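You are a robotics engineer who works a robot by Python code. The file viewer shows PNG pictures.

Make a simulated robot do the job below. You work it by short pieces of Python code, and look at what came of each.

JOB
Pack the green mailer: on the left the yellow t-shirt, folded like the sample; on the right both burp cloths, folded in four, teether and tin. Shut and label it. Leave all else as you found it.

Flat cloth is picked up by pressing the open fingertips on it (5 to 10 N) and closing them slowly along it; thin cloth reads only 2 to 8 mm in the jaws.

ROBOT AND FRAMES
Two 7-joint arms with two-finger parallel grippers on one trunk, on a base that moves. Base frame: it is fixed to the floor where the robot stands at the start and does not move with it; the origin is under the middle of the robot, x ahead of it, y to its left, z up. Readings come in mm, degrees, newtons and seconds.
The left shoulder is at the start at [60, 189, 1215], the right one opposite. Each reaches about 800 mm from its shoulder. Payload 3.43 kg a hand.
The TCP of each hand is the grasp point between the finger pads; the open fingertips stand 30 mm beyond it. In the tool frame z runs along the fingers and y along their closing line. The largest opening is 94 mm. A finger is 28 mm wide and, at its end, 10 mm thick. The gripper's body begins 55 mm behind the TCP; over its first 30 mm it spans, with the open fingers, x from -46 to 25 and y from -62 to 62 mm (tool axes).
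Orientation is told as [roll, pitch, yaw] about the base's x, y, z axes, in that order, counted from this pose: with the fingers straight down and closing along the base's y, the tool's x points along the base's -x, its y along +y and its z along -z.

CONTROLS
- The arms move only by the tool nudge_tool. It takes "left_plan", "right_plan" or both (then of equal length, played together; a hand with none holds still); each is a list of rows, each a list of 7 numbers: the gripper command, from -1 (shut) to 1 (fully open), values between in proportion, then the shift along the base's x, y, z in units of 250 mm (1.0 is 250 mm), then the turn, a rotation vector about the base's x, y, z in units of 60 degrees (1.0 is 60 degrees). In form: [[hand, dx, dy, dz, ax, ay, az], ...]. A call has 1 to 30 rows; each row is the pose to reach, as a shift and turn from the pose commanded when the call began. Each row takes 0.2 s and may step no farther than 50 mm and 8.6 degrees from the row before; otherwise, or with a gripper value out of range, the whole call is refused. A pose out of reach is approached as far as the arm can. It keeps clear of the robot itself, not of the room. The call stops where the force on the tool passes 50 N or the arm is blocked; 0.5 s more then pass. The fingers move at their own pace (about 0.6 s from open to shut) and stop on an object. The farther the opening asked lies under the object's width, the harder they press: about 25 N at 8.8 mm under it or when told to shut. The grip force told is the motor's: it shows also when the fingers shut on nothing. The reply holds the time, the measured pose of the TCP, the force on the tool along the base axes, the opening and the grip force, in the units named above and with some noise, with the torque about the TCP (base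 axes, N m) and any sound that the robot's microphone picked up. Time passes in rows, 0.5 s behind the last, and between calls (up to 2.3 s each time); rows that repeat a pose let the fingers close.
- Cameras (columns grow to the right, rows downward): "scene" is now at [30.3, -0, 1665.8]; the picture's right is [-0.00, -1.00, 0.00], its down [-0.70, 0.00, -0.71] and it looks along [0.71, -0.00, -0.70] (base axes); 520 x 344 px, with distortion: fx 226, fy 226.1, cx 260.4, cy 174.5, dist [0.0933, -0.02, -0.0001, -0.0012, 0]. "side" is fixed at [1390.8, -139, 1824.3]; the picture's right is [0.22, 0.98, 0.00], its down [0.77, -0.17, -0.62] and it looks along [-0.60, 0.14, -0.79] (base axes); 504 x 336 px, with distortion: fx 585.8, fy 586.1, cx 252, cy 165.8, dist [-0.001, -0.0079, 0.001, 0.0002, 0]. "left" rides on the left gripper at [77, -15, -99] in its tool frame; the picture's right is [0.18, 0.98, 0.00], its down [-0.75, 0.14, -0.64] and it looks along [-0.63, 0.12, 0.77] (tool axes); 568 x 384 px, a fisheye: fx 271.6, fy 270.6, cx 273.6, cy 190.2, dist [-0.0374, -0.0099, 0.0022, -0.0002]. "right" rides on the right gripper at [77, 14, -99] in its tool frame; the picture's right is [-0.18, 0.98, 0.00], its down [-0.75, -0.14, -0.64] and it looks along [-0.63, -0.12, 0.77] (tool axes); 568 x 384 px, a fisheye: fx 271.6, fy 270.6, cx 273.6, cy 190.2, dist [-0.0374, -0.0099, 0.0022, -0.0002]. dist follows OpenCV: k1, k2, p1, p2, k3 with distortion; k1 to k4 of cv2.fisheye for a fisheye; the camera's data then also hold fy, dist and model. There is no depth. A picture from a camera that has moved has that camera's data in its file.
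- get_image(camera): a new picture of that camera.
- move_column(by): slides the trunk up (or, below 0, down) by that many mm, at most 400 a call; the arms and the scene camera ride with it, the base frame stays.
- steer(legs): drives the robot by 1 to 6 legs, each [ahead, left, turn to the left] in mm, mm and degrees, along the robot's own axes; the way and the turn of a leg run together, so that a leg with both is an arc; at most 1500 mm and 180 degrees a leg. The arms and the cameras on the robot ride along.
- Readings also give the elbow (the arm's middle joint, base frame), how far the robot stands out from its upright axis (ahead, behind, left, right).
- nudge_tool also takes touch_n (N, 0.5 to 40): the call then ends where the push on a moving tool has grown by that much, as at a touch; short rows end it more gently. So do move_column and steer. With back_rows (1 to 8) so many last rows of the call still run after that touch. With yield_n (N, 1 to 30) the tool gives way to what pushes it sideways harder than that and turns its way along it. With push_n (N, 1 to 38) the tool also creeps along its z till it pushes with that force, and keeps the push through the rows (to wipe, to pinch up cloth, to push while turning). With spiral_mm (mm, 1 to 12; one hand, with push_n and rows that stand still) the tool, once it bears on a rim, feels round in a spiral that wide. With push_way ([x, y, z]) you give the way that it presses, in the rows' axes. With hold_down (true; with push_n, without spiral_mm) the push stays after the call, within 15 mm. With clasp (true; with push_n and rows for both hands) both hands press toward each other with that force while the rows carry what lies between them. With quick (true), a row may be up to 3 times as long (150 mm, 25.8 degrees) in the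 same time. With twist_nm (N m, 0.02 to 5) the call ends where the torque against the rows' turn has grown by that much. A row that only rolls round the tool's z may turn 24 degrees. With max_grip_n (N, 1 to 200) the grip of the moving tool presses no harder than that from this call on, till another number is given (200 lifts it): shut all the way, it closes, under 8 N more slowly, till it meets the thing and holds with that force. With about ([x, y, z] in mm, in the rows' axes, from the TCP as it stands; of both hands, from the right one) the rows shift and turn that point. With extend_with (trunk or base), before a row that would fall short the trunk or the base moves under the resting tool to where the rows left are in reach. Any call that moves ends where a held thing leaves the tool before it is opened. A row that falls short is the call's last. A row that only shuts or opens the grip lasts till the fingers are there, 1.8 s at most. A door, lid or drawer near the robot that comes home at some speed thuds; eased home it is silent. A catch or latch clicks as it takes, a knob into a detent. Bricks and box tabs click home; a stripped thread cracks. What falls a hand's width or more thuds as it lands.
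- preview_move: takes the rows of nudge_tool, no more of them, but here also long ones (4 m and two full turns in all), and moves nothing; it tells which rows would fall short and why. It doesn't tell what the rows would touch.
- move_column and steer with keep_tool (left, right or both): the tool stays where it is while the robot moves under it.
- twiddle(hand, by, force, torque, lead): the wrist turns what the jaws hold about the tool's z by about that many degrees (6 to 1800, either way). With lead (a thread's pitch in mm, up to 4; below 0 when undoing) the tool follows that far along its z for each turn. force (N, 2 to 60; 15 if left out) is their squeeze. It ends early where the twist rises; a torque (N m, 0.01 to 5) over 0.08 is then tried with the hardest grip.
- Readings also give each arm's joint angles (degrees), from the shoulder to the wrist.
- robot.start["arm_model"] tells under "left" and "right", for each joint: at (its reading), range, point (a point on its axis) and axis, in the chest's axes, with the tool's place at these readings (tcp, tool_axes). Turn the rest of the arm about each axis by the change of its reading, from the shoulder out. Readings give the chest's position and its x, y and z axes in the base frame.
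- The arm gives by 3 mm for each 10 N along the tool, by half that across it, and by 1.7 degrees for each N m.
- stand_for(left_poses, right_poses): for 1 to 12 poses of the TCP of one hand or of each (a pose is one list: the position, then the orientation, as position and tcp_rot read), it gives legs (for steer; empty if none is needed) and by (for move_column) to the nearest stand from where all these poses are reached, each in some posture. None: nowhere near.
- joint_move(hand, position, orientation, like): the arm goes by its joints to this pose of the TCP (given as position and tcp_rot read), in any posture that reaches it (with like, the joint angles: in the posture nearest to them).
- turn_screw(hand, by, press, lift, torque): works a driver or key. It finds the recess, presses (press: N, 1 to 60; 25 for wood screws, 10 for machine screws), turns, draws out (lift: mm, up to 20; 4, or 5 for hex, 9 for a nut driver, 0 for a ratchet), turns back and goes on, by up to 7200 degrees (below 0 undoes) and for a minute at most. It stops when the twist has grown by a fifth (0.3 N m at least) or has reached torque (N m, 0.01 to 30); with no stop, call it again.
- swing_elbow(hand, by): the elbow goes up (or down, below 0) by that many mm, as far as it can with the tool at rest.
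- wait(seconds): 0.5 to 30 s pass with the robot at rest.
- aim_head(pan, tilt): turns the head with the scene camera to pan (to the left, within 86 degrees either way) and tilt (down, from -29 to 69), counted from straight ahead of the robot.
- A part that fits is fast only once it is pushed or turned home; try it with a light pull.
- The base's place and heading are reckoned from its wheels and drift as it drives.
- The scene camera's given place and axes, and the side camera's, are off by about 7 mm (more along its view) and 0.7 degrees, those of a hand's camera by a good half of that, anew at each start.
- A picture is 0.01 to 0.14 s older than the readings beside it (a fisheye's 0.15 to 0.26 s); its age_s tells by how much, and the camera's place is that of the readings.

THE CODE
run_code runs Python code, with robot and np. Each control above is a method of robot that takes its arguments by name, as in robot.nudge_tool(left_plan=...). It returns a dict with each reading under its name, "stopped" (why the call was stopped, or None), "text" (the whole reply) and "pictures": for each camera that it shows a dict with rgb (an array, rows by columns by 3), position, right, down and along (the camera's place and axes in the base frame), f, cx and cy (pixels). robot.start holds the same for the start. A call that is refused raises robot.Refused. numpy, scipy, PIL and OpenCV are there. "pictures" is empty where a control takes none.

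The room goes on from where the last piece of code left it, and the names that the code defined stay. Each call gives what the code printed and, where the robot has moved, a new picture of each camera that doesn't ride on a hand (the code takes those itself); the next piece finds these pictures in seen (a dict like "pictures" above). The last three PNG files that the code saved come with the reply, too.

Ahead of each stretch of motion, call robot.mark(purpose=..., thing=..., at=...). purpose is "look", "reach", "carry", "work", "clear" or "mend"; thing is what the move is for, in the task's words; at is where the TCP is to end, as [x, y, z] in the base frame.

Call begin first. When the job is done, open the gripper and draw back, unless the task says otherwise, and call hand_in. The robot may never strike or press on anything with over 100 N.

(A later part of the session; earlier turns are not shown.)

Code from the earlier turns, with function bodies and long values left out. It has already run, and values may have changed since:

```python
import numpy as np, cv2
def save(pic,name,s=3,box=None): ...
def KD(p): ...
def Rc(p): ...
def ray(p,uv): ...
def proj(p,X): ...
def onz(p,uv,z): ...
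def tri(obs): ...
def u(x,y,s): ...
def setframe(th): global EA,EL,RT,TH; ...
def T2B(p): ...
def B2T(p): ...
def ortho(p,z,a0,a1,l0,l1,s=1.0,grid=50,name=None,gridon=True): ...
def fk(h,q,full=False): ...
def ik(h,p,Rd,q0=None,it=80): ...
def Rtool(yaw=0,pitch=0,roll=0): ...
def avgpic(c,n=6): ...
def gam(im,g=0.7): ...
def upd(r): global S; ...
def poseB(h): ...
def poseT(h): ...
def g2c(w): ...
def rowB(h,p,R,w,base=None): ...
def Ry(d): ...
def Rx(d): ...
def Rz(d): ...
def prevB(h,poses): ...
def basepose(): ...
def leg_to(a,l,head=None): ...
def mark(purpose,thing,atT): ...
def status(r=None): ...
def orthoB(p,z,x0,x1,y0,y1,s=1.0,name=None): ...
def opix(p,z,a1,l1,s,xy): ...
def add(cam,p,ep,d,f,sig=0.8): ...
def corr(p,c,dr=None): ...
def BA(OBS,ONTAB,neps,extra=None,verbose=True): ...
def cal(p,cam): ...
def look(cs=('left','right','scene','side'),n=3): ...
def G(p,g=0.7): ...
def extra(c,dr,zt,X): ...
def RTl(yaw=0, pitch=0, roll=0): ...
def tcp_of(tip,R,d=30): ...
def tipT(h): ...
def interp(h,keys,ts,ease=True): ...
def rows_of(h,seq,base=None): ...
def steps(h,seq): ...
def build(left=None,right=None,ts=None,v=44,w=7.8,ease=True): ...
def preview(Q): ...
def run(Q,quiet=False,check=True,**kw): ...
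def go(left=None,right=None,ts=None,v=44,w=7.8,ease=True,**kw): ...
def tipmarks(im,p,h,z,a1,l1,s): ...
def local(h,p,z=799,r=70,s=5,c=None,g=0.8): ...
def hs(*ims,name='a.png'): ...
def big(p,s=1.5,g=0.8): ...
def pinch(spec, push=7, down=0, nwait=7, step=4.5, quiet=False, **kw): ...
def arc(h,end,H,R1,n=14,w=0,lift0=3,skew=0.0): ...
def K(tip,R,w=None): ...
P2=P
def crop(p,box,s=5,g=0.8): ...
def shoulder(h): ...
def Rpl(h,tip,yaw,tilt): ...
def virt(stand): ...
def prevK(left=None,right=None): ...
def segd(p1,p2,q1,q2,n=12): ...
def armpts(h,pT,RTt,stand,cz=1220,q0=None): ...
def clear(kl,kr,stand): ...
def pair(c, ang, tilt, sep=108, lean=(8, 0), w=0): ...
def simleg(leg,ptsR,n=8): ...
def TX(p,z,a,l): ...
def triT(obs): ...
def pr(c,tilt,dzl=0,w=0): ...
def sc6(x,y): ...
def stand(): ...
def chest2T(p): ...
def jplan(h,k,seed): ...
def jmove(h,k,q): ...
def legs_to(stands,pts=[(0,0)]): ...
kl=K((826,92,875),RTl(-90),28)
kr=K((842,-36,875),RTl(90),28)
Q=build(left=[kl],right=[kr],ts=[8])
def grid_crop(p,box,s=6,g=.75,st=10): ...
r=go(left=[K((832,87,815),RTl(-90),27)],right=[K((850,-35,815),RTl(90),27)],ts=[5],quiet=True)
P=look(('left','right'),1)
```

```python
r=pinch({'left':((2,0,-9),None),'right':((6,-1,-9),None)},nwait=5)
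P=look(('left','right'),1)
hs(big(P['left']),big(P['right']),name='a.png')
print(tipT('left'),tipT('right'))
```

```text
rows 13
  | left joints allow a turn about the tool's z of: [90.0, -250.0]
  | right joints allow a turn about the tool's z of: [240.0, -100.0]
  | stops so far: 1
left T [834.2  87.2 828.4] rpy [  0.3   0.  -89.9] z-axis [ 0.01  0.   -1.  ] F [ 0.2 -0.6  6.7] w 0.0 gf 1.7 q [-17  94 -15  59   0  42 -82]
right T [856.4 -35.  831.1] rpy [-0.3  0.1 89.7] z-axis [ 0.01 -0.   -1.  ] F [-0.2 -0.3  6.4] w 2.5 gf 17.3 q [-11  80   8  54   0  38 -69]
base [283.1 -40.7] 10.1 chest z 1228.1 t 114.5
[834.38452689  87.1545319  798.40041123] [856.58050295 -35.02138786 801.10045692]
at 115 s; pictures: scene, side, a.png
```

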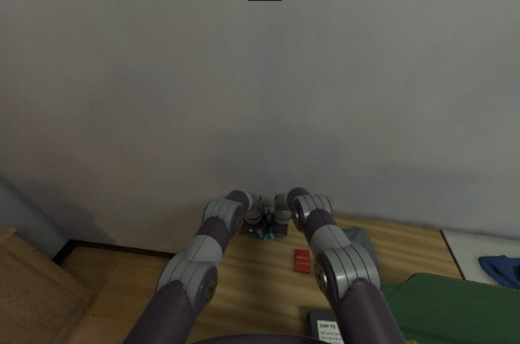

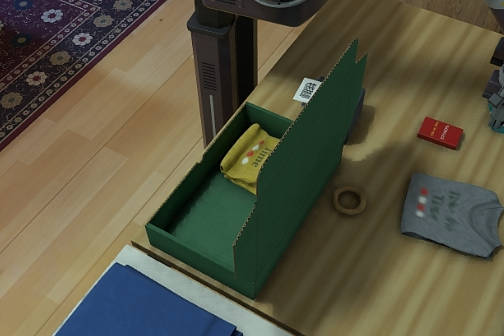

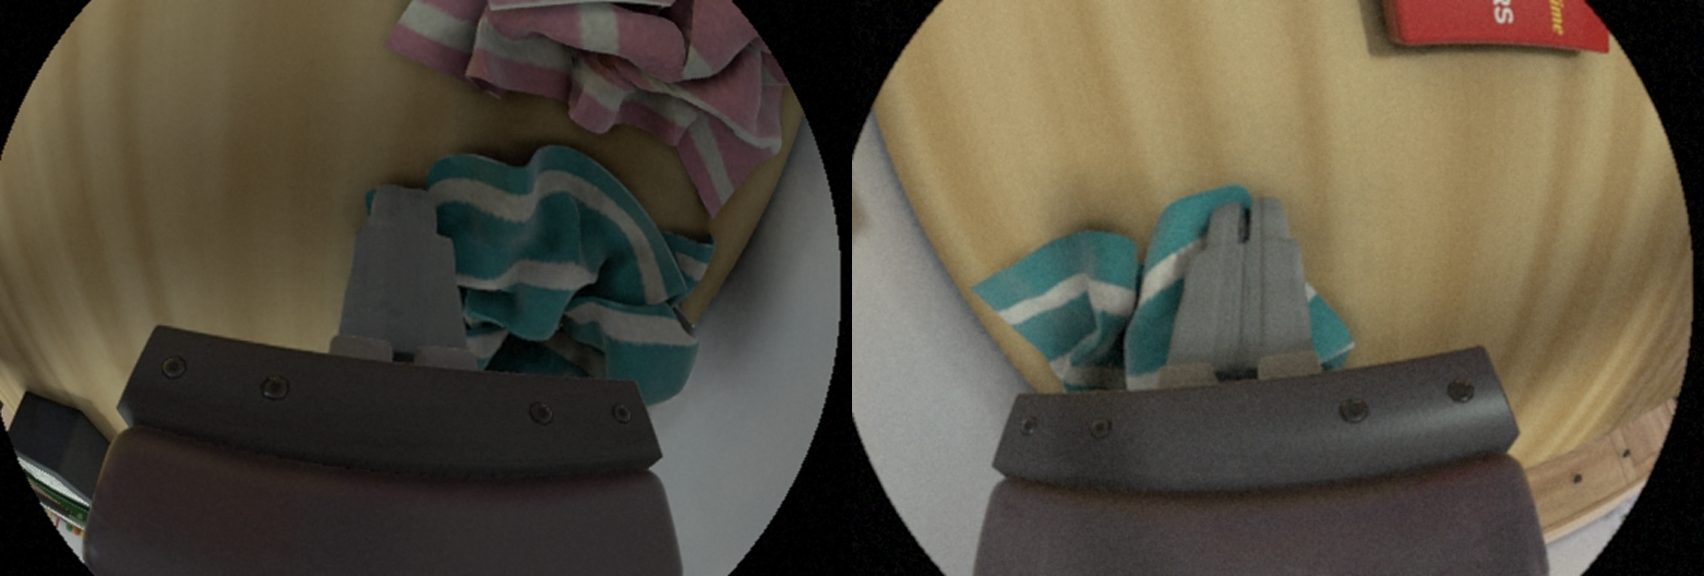

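```python
mark('mend','teal burp cloth',(845,87,829))
r=go(left=[K((836,87,812),RTl(-90),0),K((845,87,812),RTl(-90),32)],ts=[2,3],quiet=True)
P=look(('left',),1); hs(local('left',P['left'],800,60,6),big(P['left']),name='b.png')
status(r)
```

```text
| left joints allow a turn about the tool's z of: [90.0, -150.0]
  | stops so far: 1
left T [844.7  86.8 837.7] rpy [ -0.2  -0.1 -90.3] z-axis [-0. -0. -1.] F [-0.4  0.1  0. ] w 32.4 gf 0.1 q [-17  96 -16  54   0  46 -83]
right T [856.5 -34.9 831.1] rpy [-0.3  0.1 89.7] z-axis [ 0.01 -0.   -1.  ] F [-0.7 -0.8  6.8] w 2.5 gf 17.6 q [-11  80   8  54   0  38 -69]
base [283.  -40.7] 10.2 chest z 1228.4 t 115.9
at 116 s; pictures: scene, side, b.png
```

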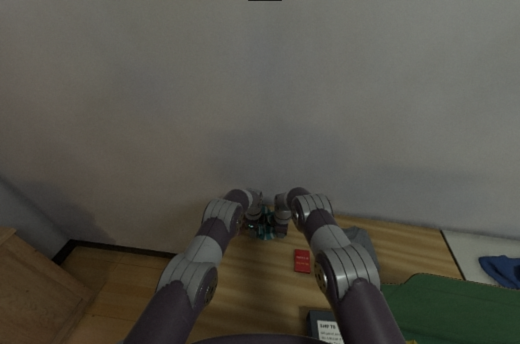

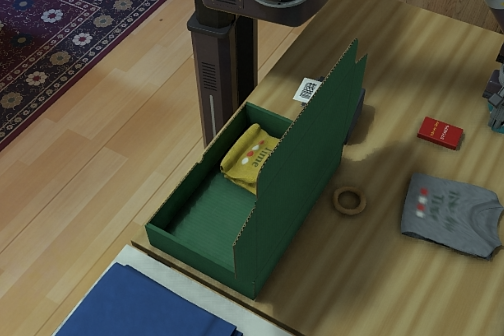

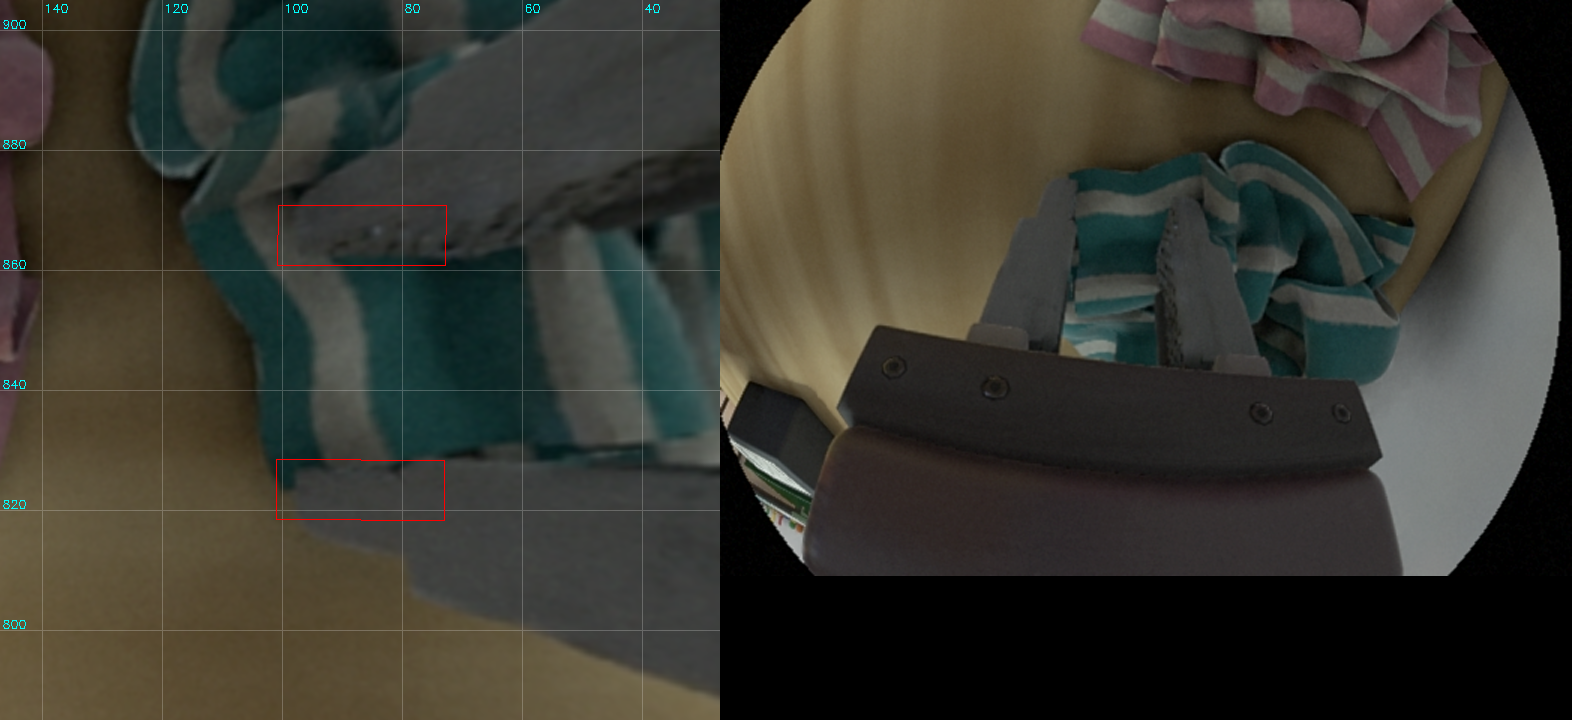

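```python
r=pinch({'left':((7,3,-3),None)},nwait=4)
P=look(('left',),1)
hs(big(P['left']),name='a.png')
print(tipT('left'),tipT('right'))
```

```text
rows 13
  | left joints allow a turn about the tool's z of: [90.0, -250.0]
  | stops so far: 1
left T [852.9  90.1 828.3] rpy [  0.1  -0.2 -90.3] z-axis [ 0. -0. -1.] F [-0.6 -1.   7.9] w 2.3 gf 16.3 q [-17 100 -16  46   0  49 -84]
right T [856.4 -34.9 831.1] rpy [-0.4  0.  89.7] z-axis [ 0.01 -0.   -1.  ] F [ 0.4 -0.3  6. ] w 2.5 gf 17.5 q [-11  80   8  53   0  38 -69]
base [283.  -40.7] 10.2 chest z 1228.5 t 120.2
[852.97077044  89.96086344 798.30022846] [856.56455344 -34.89652632 801.10073108]
at 120 s; pictures: scene, side, a.png
```

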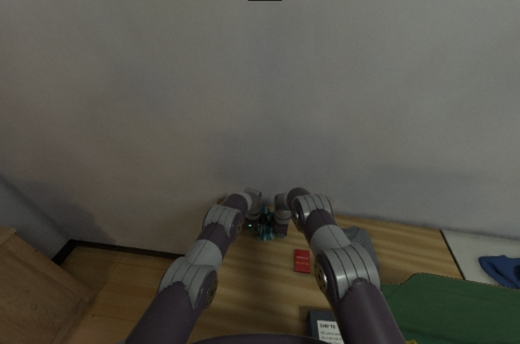

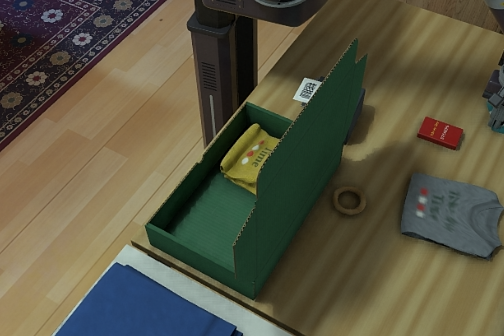

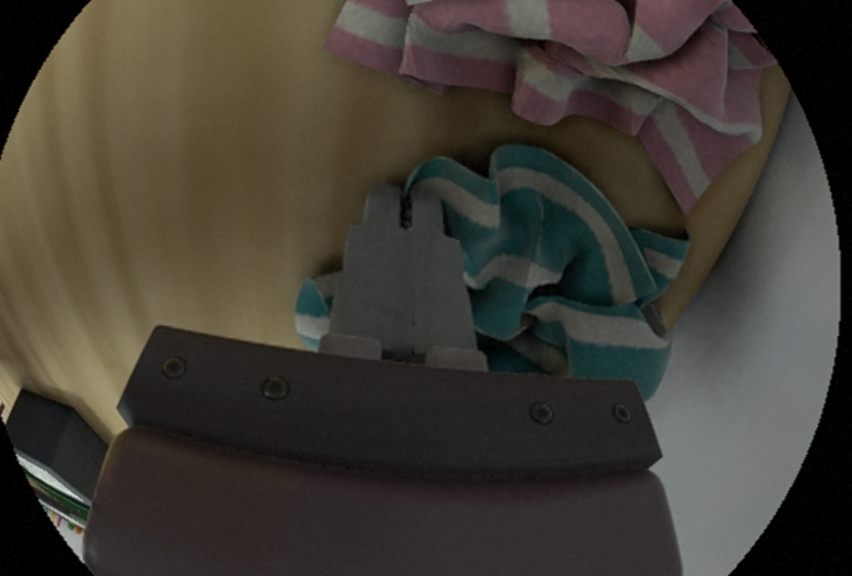

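```python
def two(a,lc,z,sep,tilt=0,w=0,dz=2.5):
    return K((a,lc+sep/2,z),RTl(-90,tilt),w),K((a,lc-sep/2,z+dz),RTl(90,tilt),w)
def go2(ks,ts=None,**kw): return go(left=[k[0] for k in ks],right=[k[1] for k in ks],ts=ts,**kw)
mark('work','teal burp cloth',(700,185,1130))
r=go2([two(825,30,880,150),two(765,55,990,180),two(700,90,1100,190)],ts=[5,5,6])
P=look(n=1)
hs(big(P['left']),big(P['right']),name='a.png'); hs(crop(P['scene'],(170,170,350,330),5),crop(P['side'],(350,0,504,130),5),name='b.png')
```

```text
rows 16
  | left joints allow a turn about the tool's z of: [70.0, -260.0]
  | right joints allow a turn about the tool's z of: [230.0, -110.0]
  | stops so far: 1
left T [ 698.6  185.3 1125.8] rpy [ -0.3   0.1 -89.8] z-axis [-0.01  0.   -1.  ] F [-0.1 -0.1 -0.3] w 2.3 gf 15.2 q [ -6  33 -12 114   0  45 -94]
right T [ 699.3   -5.4 1129.4] rpy [ 0.3  0.2 90.2] z-axis [-0.01 -0.   -1.  ] F [ 0.2 -0.1  0.3] w 2.5 gf 18.1 q [-23  19  12 101   0  47 -57]
base [283.1 -40.7] 10.2 chest z 1228.5 t 123.8
at 125 s; pictures: scene, side, a.png, b.png
```

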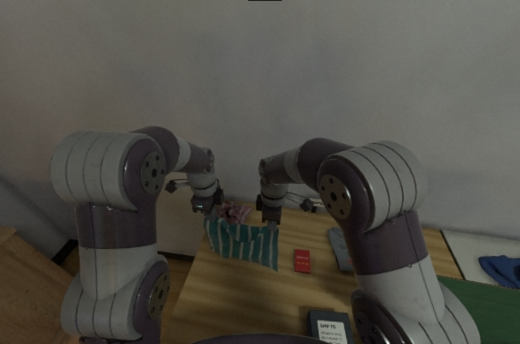

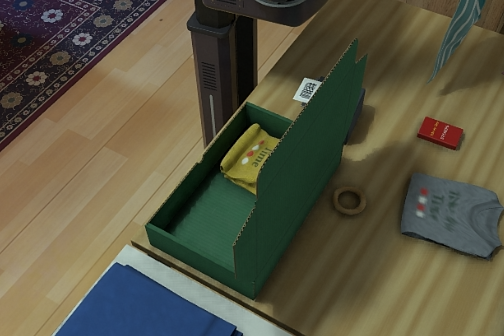

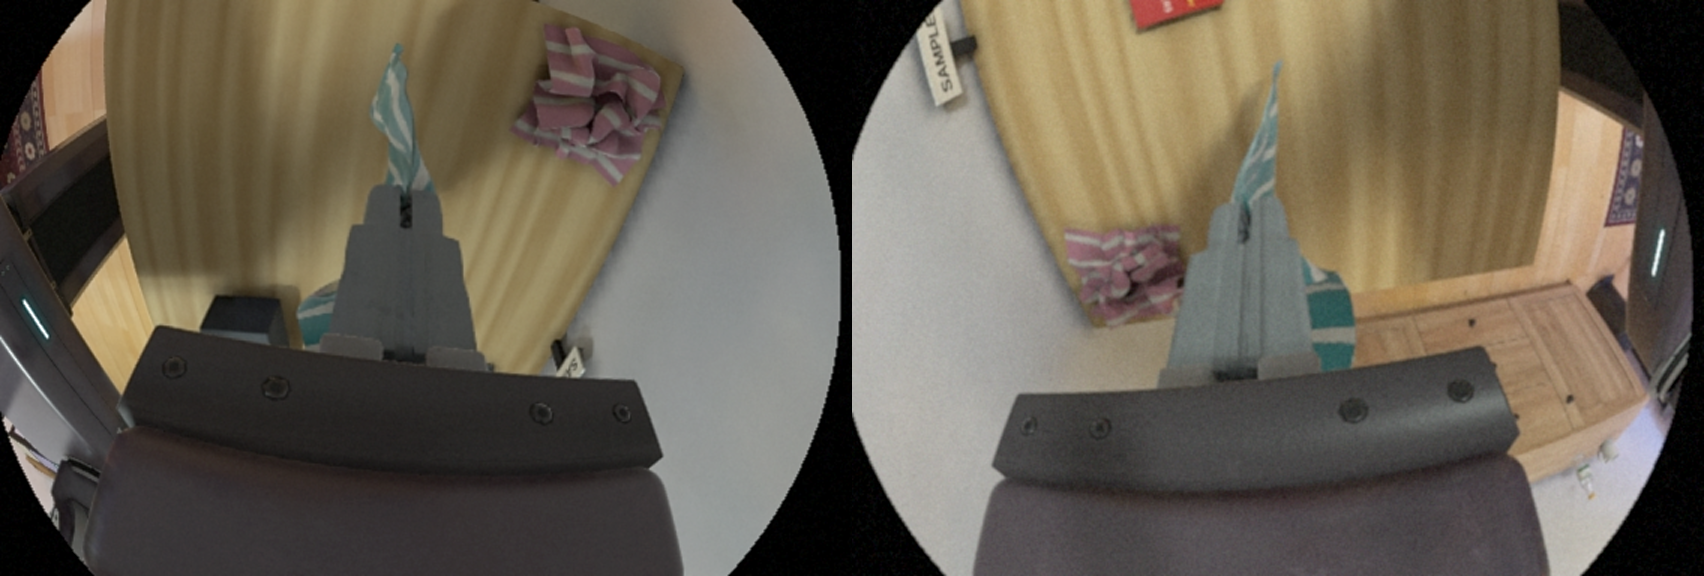

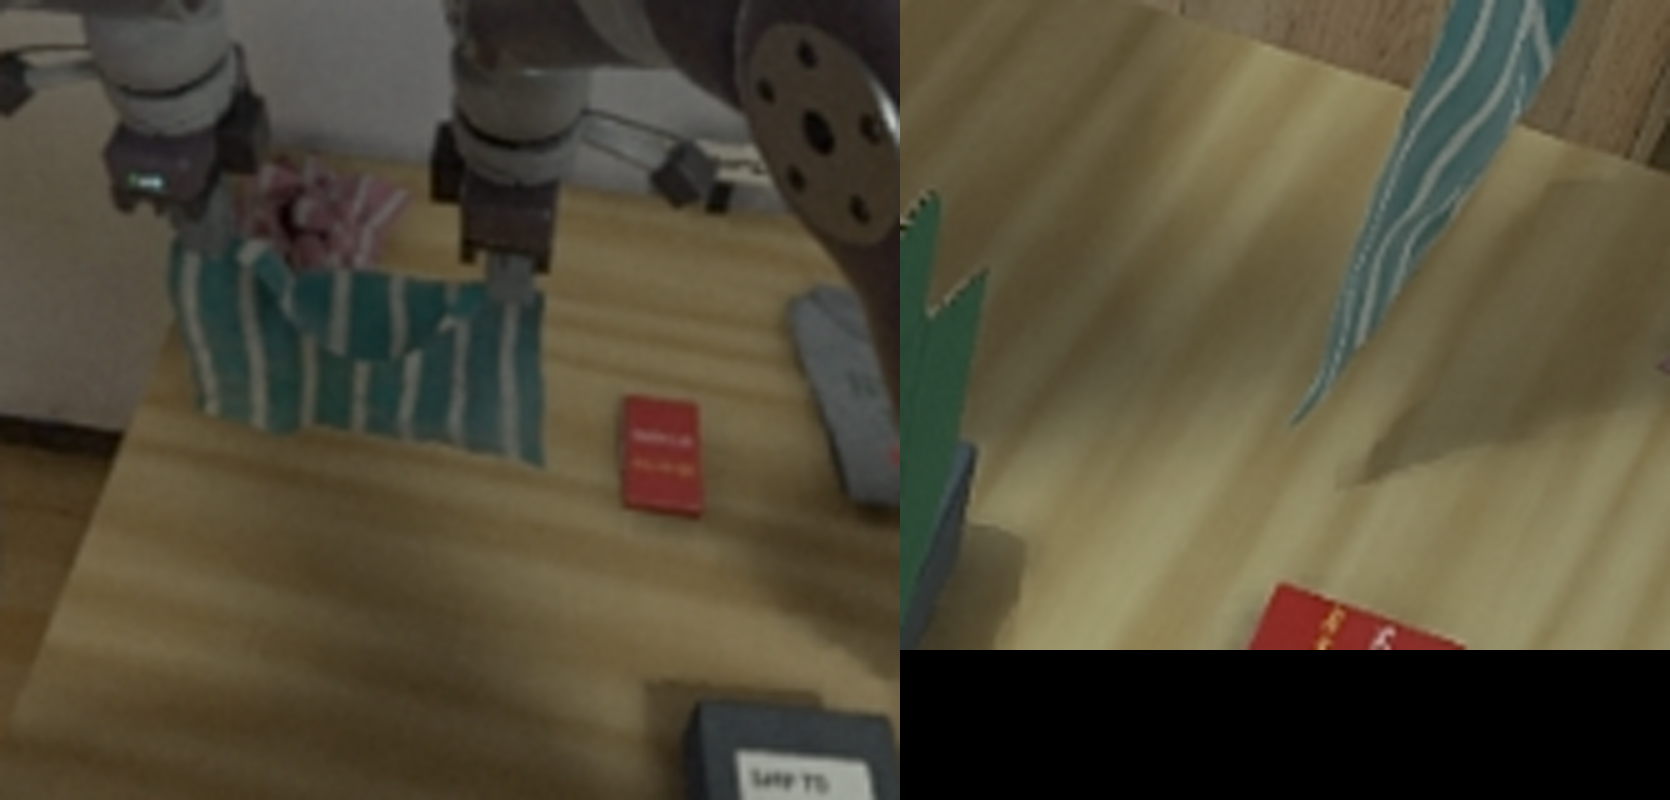

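```python
print('BL',triT([(P['left'],u(399,44,1.5)),(P['scene'],np.array(u(198,412,5))+[170,170])]))
print('BR',triT([(P['right'],u(1280-852,61,1.5)),(P['scene'],np.array(u(543,466,5))+[170,170]),(P['side'],np.array(u(393,425,5))+[350,0])]))
def vplane(p,a,l0,l1,z0,z1,s=2,g=.7,grid=20):
    W=int((l1-l0)*s); H=int((z1-z0)*s); L,Z=np.meshgrid(l1-(np.arange(W)+.5)/s,z1-(np.arange(H)+.5)/s)
    uv=proj(p,T2B(np.stack([np.full(L.size,a),L.ravel(),Z.ravel()],1))).astype(np.float32).reshape(H,W,2)
    im=np.ascontiguousarray(cv2.remap(gam(p['rgb'],g),uv[...,0],uv[...,1],cv2.INTER_CUBIC)); ov=im.copy()
    for z in np.arange(np.ceil(z0/grid)*grid,z1+1,grid): cv2.line(ov,(0,int((z1-z)*s)),(W,int((z1-z)*s)),(255,255,255),1)
    for l in np.arange(np.ceil(l0/grid)*grid,l1+1,grid): cv2.line(ov,(int((l1-l)*s),0),(int((l1-l)*s),H),(255,255,255),1)
    im=cv2.addWeighted(im,.8,ov,.2,0)
    for z in np.arange(np.ceil(z0/grid)*grid,z1+1,grid): cv2.putText(im,str(int(z)),(2,int((z1-z)*s)-2),0,0.4,(0,255,255),1)
    for l in np.arange(np.ceil(l0/grid)*grid,l1+1,grid*(2 if s<2.5 else 1)): cv2.putText(im,str(int(l)),(int((l1-l)*s)+2,12),0,0.4,(0,255,255),1)
    return im
hs(vplane(P['scene'],700,-80,260,790,1140,2.6),name='a.png')
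```

```text
BL (array([687.3, 224.5, 883.1]), array([4., 4.]))
BR (array([688.2, -38.2, 857.4]), array([15. , 14.8,  9.9]))
at 125 s; pictures: a.png
```

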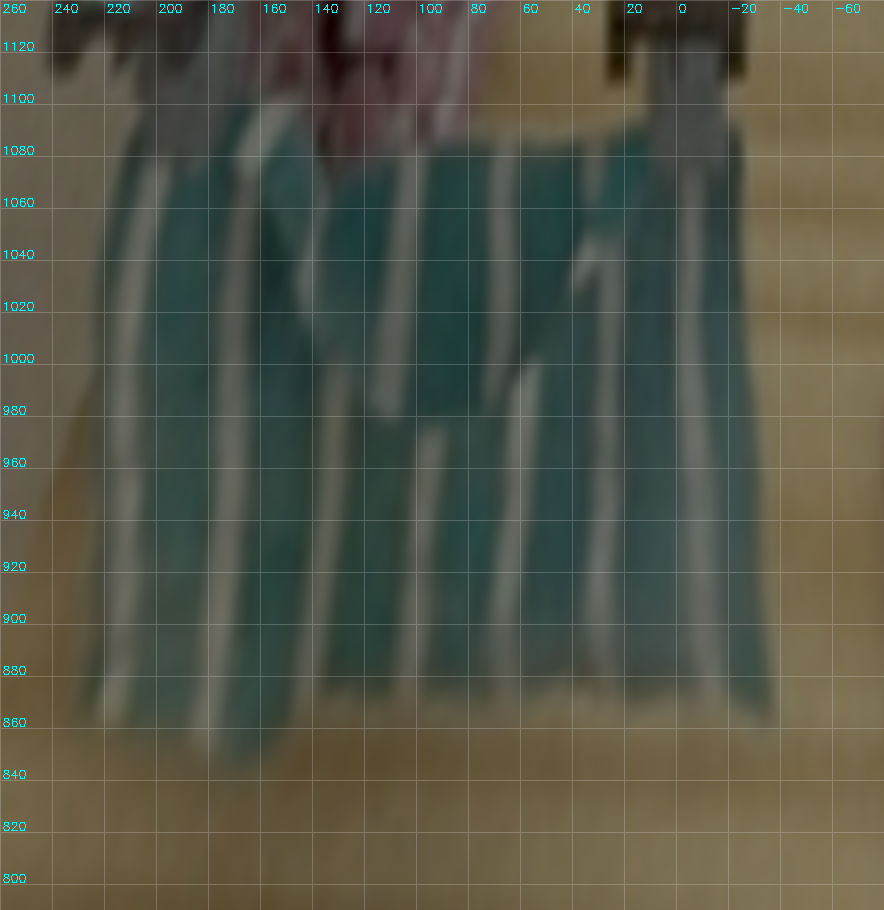

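```python
mark('work','teal burp cloth',(752,206,932))
ks=[two(640,90,1085,226),two(575,90,1050,232),two(595,90,1022,232),two(640,90,998,232),two(752,90,902,232)]
r=go2(ks,ts=[4,4,3,3,7])
P=look(n=1)
hs(big(P['left']),big(P['right']),name='a.png'); hs(ortho(G(P['scene']),800,540,820,-80,260,2.4,grid=20),ortho(G(P['side']),800,540,820,-80,260,2.4,grid=20),name='b.png')
hs(ortho(G(P['left']),799,540,820,60,260,3,grid=20),ortho(G(P['right']),801,540,820,-80,120,3,grid=20),name='c.png')
```

```text
rows 21
  | left joints allow a turn about the tool's z of: [70.0, -270.0]
  | right joints allow a turn about the tool's z of: [230.0, -110.0]
  | stops so far: 1
left T [752.2 206.5 932.2] rpy [ -0.2   0.1 -89.8] z-axis [-0.  0. -1.] F [-0.3 -0.7 -0.1] w 2.3 gf 14.4 q [ -4  60  -3  96   0  27 -96]
right T [751.9 -25.8 934.5] rpy [ 0.  -0.2 90.1] z-axis [-0.  0. -1.] F [0.1 0.8 0.2] w 2.5 gf 17.9 q [-17  45  22  87   0  25 -64]
base [283.  -40.7] 10.2 chest z 1228.6 t 130.4
at 131 s; pictures: scene, side, a.png, b.png, c.png
```

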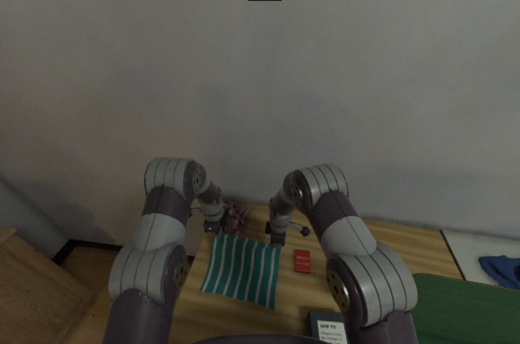

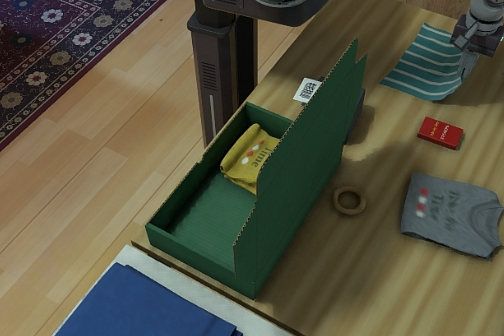

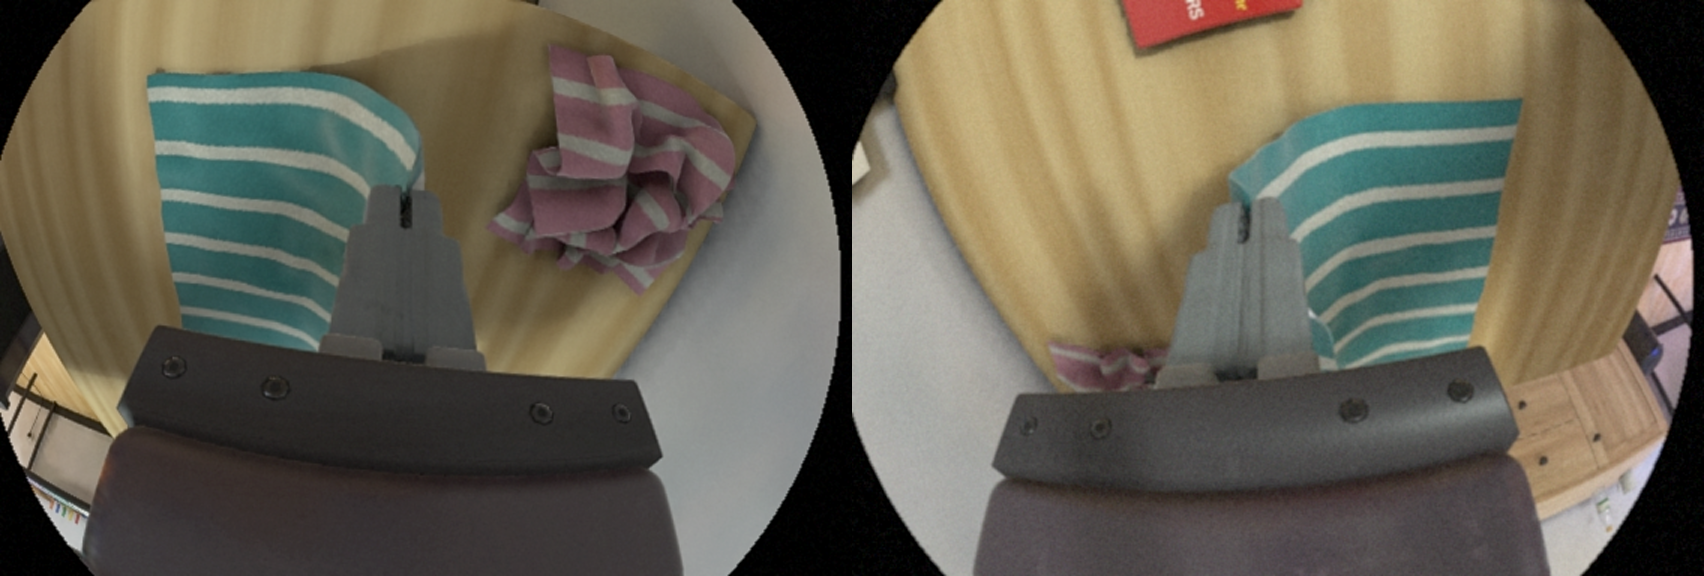

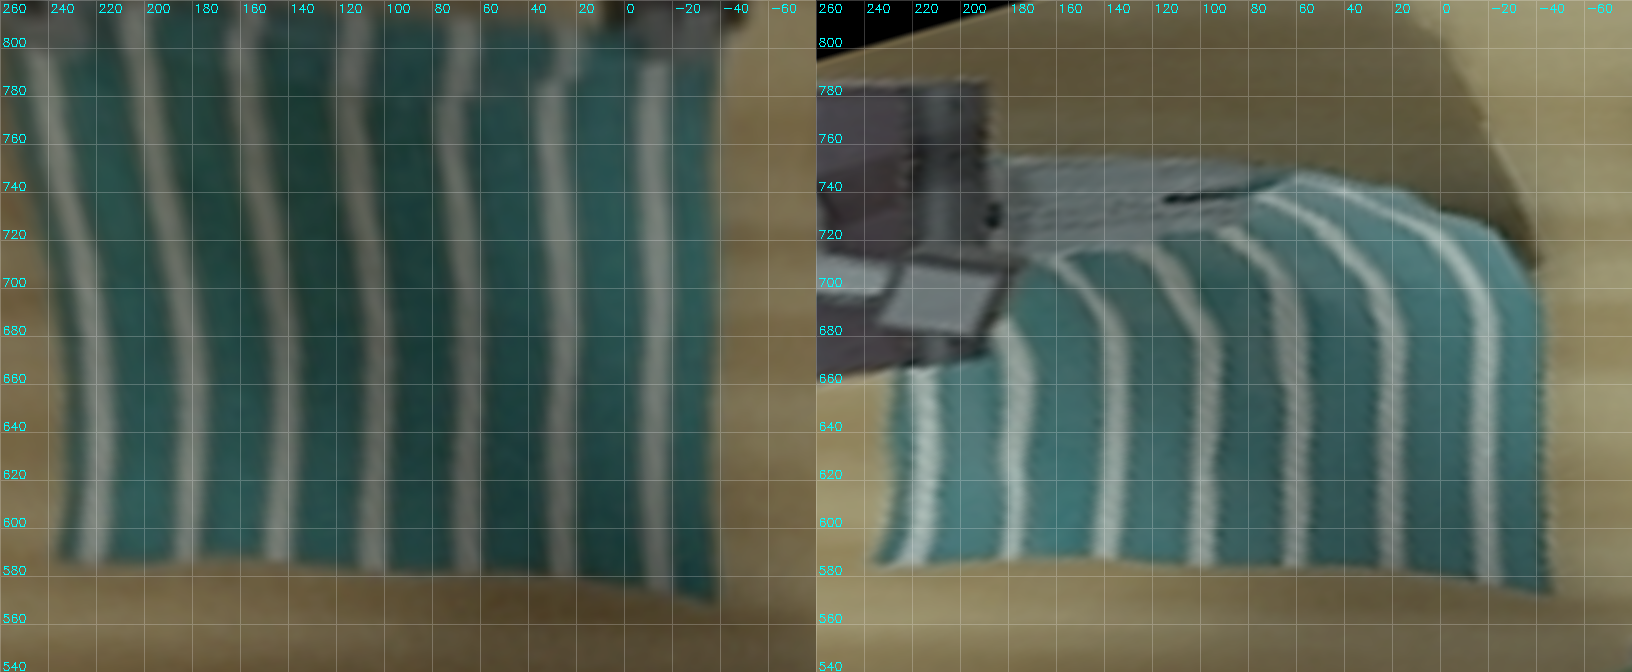

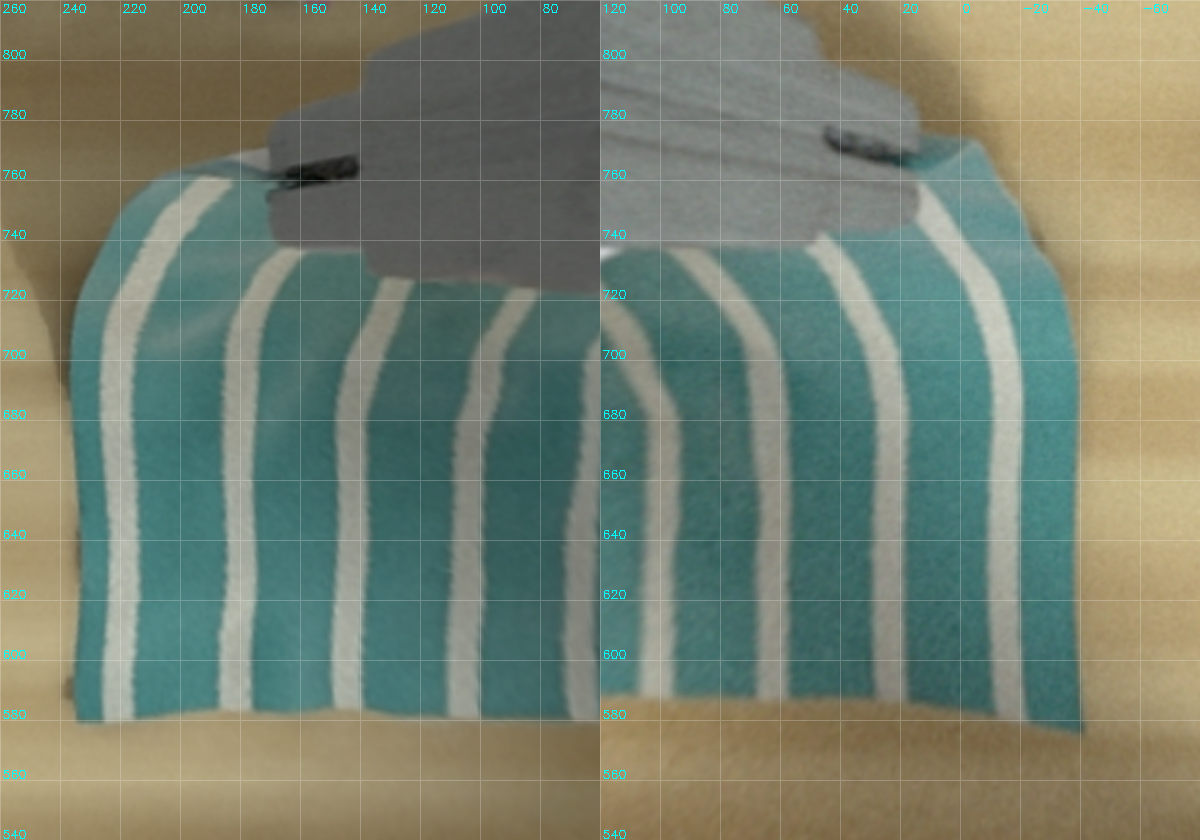

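```python
def two2(aL,aR,lL,lR,z,w=0,tilt=0,dz=2.5): return K((aL,lL,z),RTl(-90,tilt),w),K((aR,lR,z+dz),RTl(90,tilt),w)
mark('work','teal burp cloth',(624,219,834))
r=go2([two2(712,708,213,-20,893),two2(662,652,218,-16,866),two2(632,620,219,-15,828),two2(624,611,219,-15,806)],ts=[3,3,3,3])
P=look(n=1)
hs(big(P['left']),big(P['right']),name='a.png'); hs(ortho(G(P['scene']),800,540,820,-80,260,2.4,grid=20),ortho(G(P['side']),800,540,820,-80,260,2.4,grid=20),name='b.png')
hs(ortho(G(P['left']),799,540,760,100,260,4,grid=20),ortho(G(P['right']),801,540,760,-80,80,4,grid=20),name='c.png')
```

```text
rows 12
  | left joints allow a turn about the tool's z of: [230.0, -360.0]
  | right joints allow a turn about the tool's z of: [360.0, -280.0]
  | stops so far: 1
left T [624.  218.1 837.2] rpy [ -0.1   0.  -90.3] z-axis [-0.  0. -1.] F [-0.3 -2.3  3.6] w 2.2 gf 15.0 q [   1   62   11  110    0   -3 -102]
right T [610.2 -15.3 838.4] rpy [-0.1 -0.2 90. ] z-axis [ 0.  0. -1.] F [0.2 1.4 0.2] w 2.5 gf 17.5 q [-30  49  35  98  -3  -2 -46]
base [283.  -40.7] 10.2 chest z 1228.3 t 133.7
at 134 s; pictures: scene, side, a.png, b.png, c.png
```

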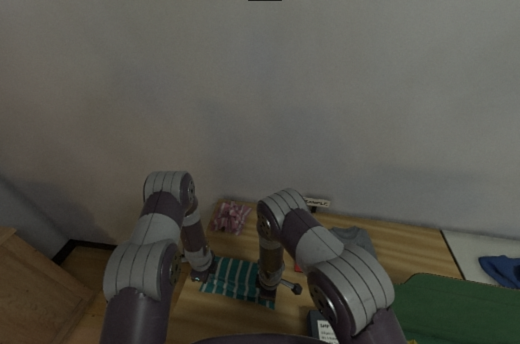

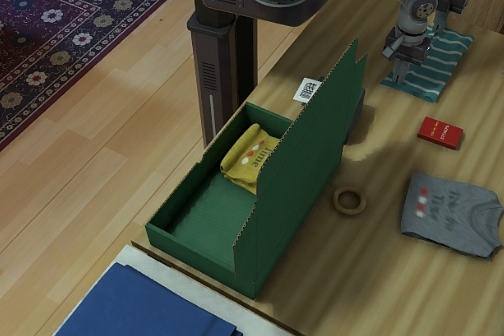

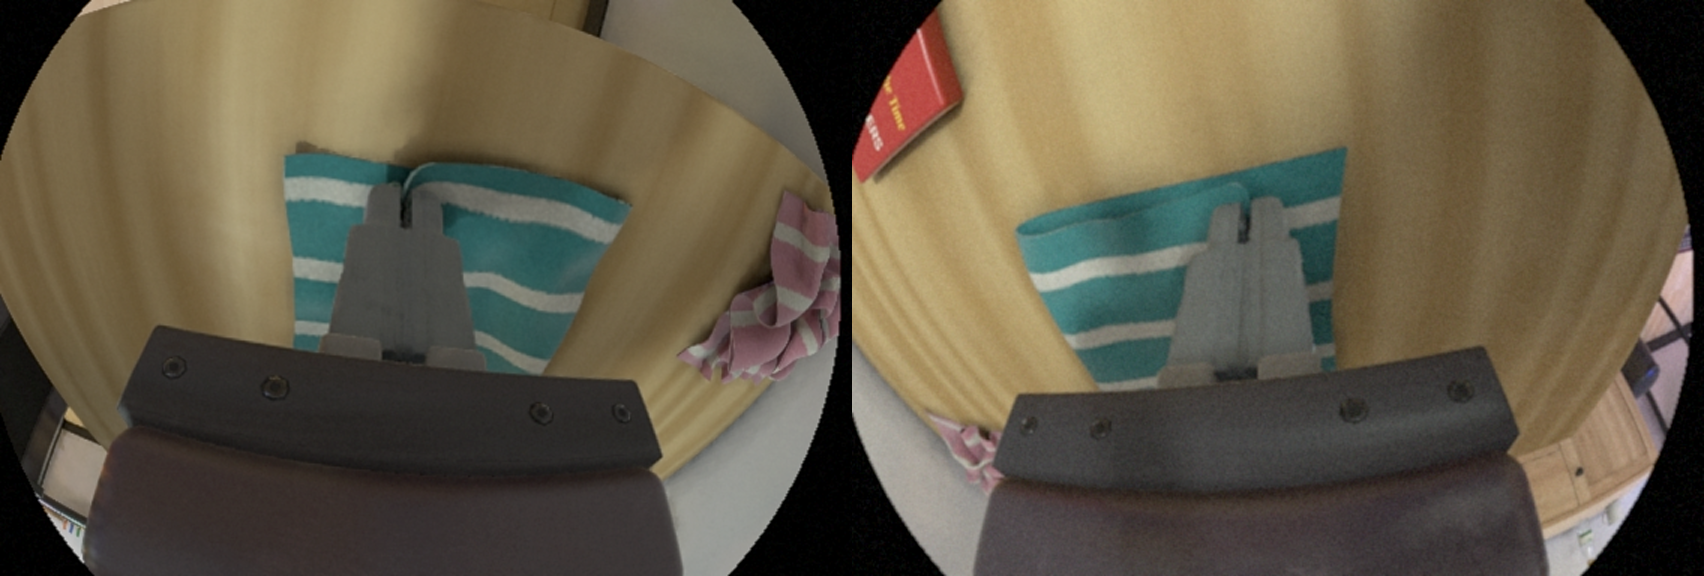

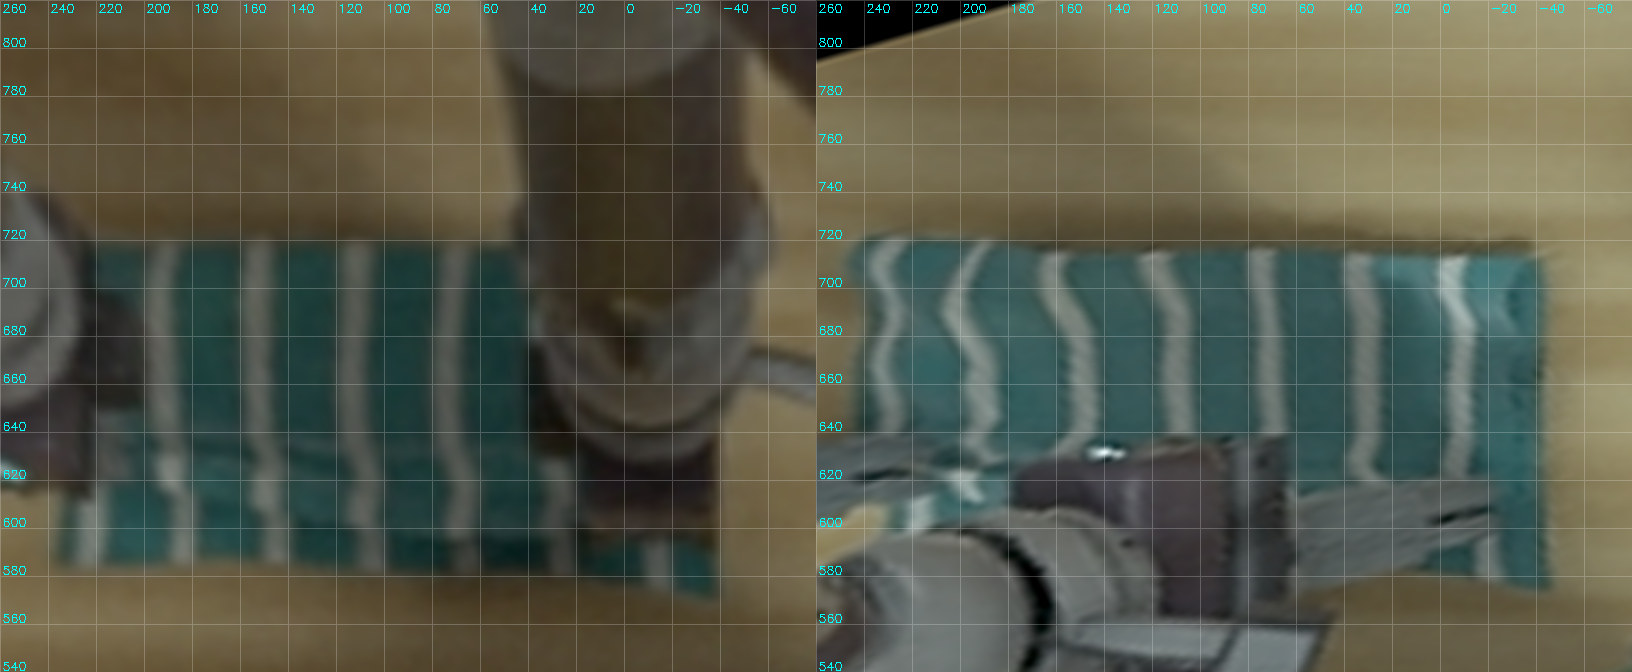

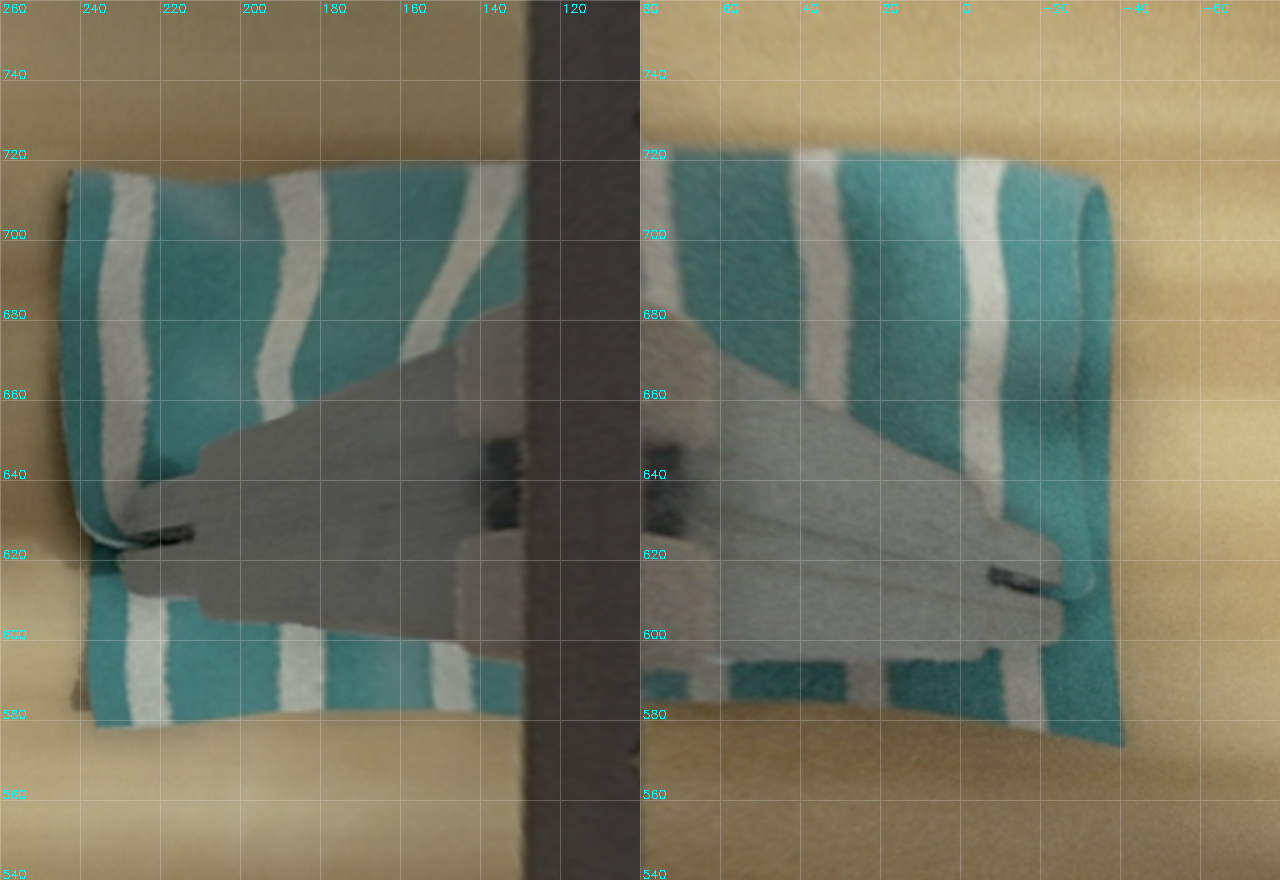

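```python
mark('clear','teal burp cloth',(605,215,890))
ks=[(K((624,216,806),RTl(-90),0),K((610,-18,805),RTl(90),0)),
    (K((607,215,805),RTl(-90),37),K((596,-19,804.5),RTl(90),31)),
    (K((605,215,812),RTl(-90),37),K((595,-19,812),RTl(90),31)),
    (K((612,215,865),RTl(-90),45),K((605,-19,865),RTl(90),45))]
r=go2(ks,ts=[1,6,2,3],ease=False)
P=look(n=2)
hs(big(P['left']),big(P['right']),name='a.png'); hs(ortho(G(P['scene']),800,540,820,-80,260,2.4,grid=20),ortho(G(P['side']),800,540,820,-80,260,2.4,grid=20),name='b.png')
hs(ortho(G(P['left']),800,540,760,100,260,4,grid=20),ortho(G(P['right']),802,540,760,-80,80,4,grid=20),name='c.png')
```

```text
rows 12
  | left joints allow a turn about the tool's z of: [230.0, -270.0]
  | right joints allow a turn about the tool's z of: [360.0, -280.0]
  | stops so far: 1
left T [611.7 215.8 894.1] rpy [  0.1  -0.1 -90. ] z-axis [ 0. -0. -1.] F [-0.1 -0.1 -0.2] w 44.6 gf 0.0 q [  1  51  12 119  -3  -2 -99]
right T [605.8 -19.  895.3] rpy [ 0.1  0.  89.9] z-axis [-0.  0. -1.] F [0.  0.1 0.3] w 45.2 gf 0.0 q [-31  38  33 107   0   2 -49]
base [283.1 -40.7] 10.2 chest z 1228.2 t 137.1
at 137 s; pictures: scene, side, a.png, b.png, c.png
```

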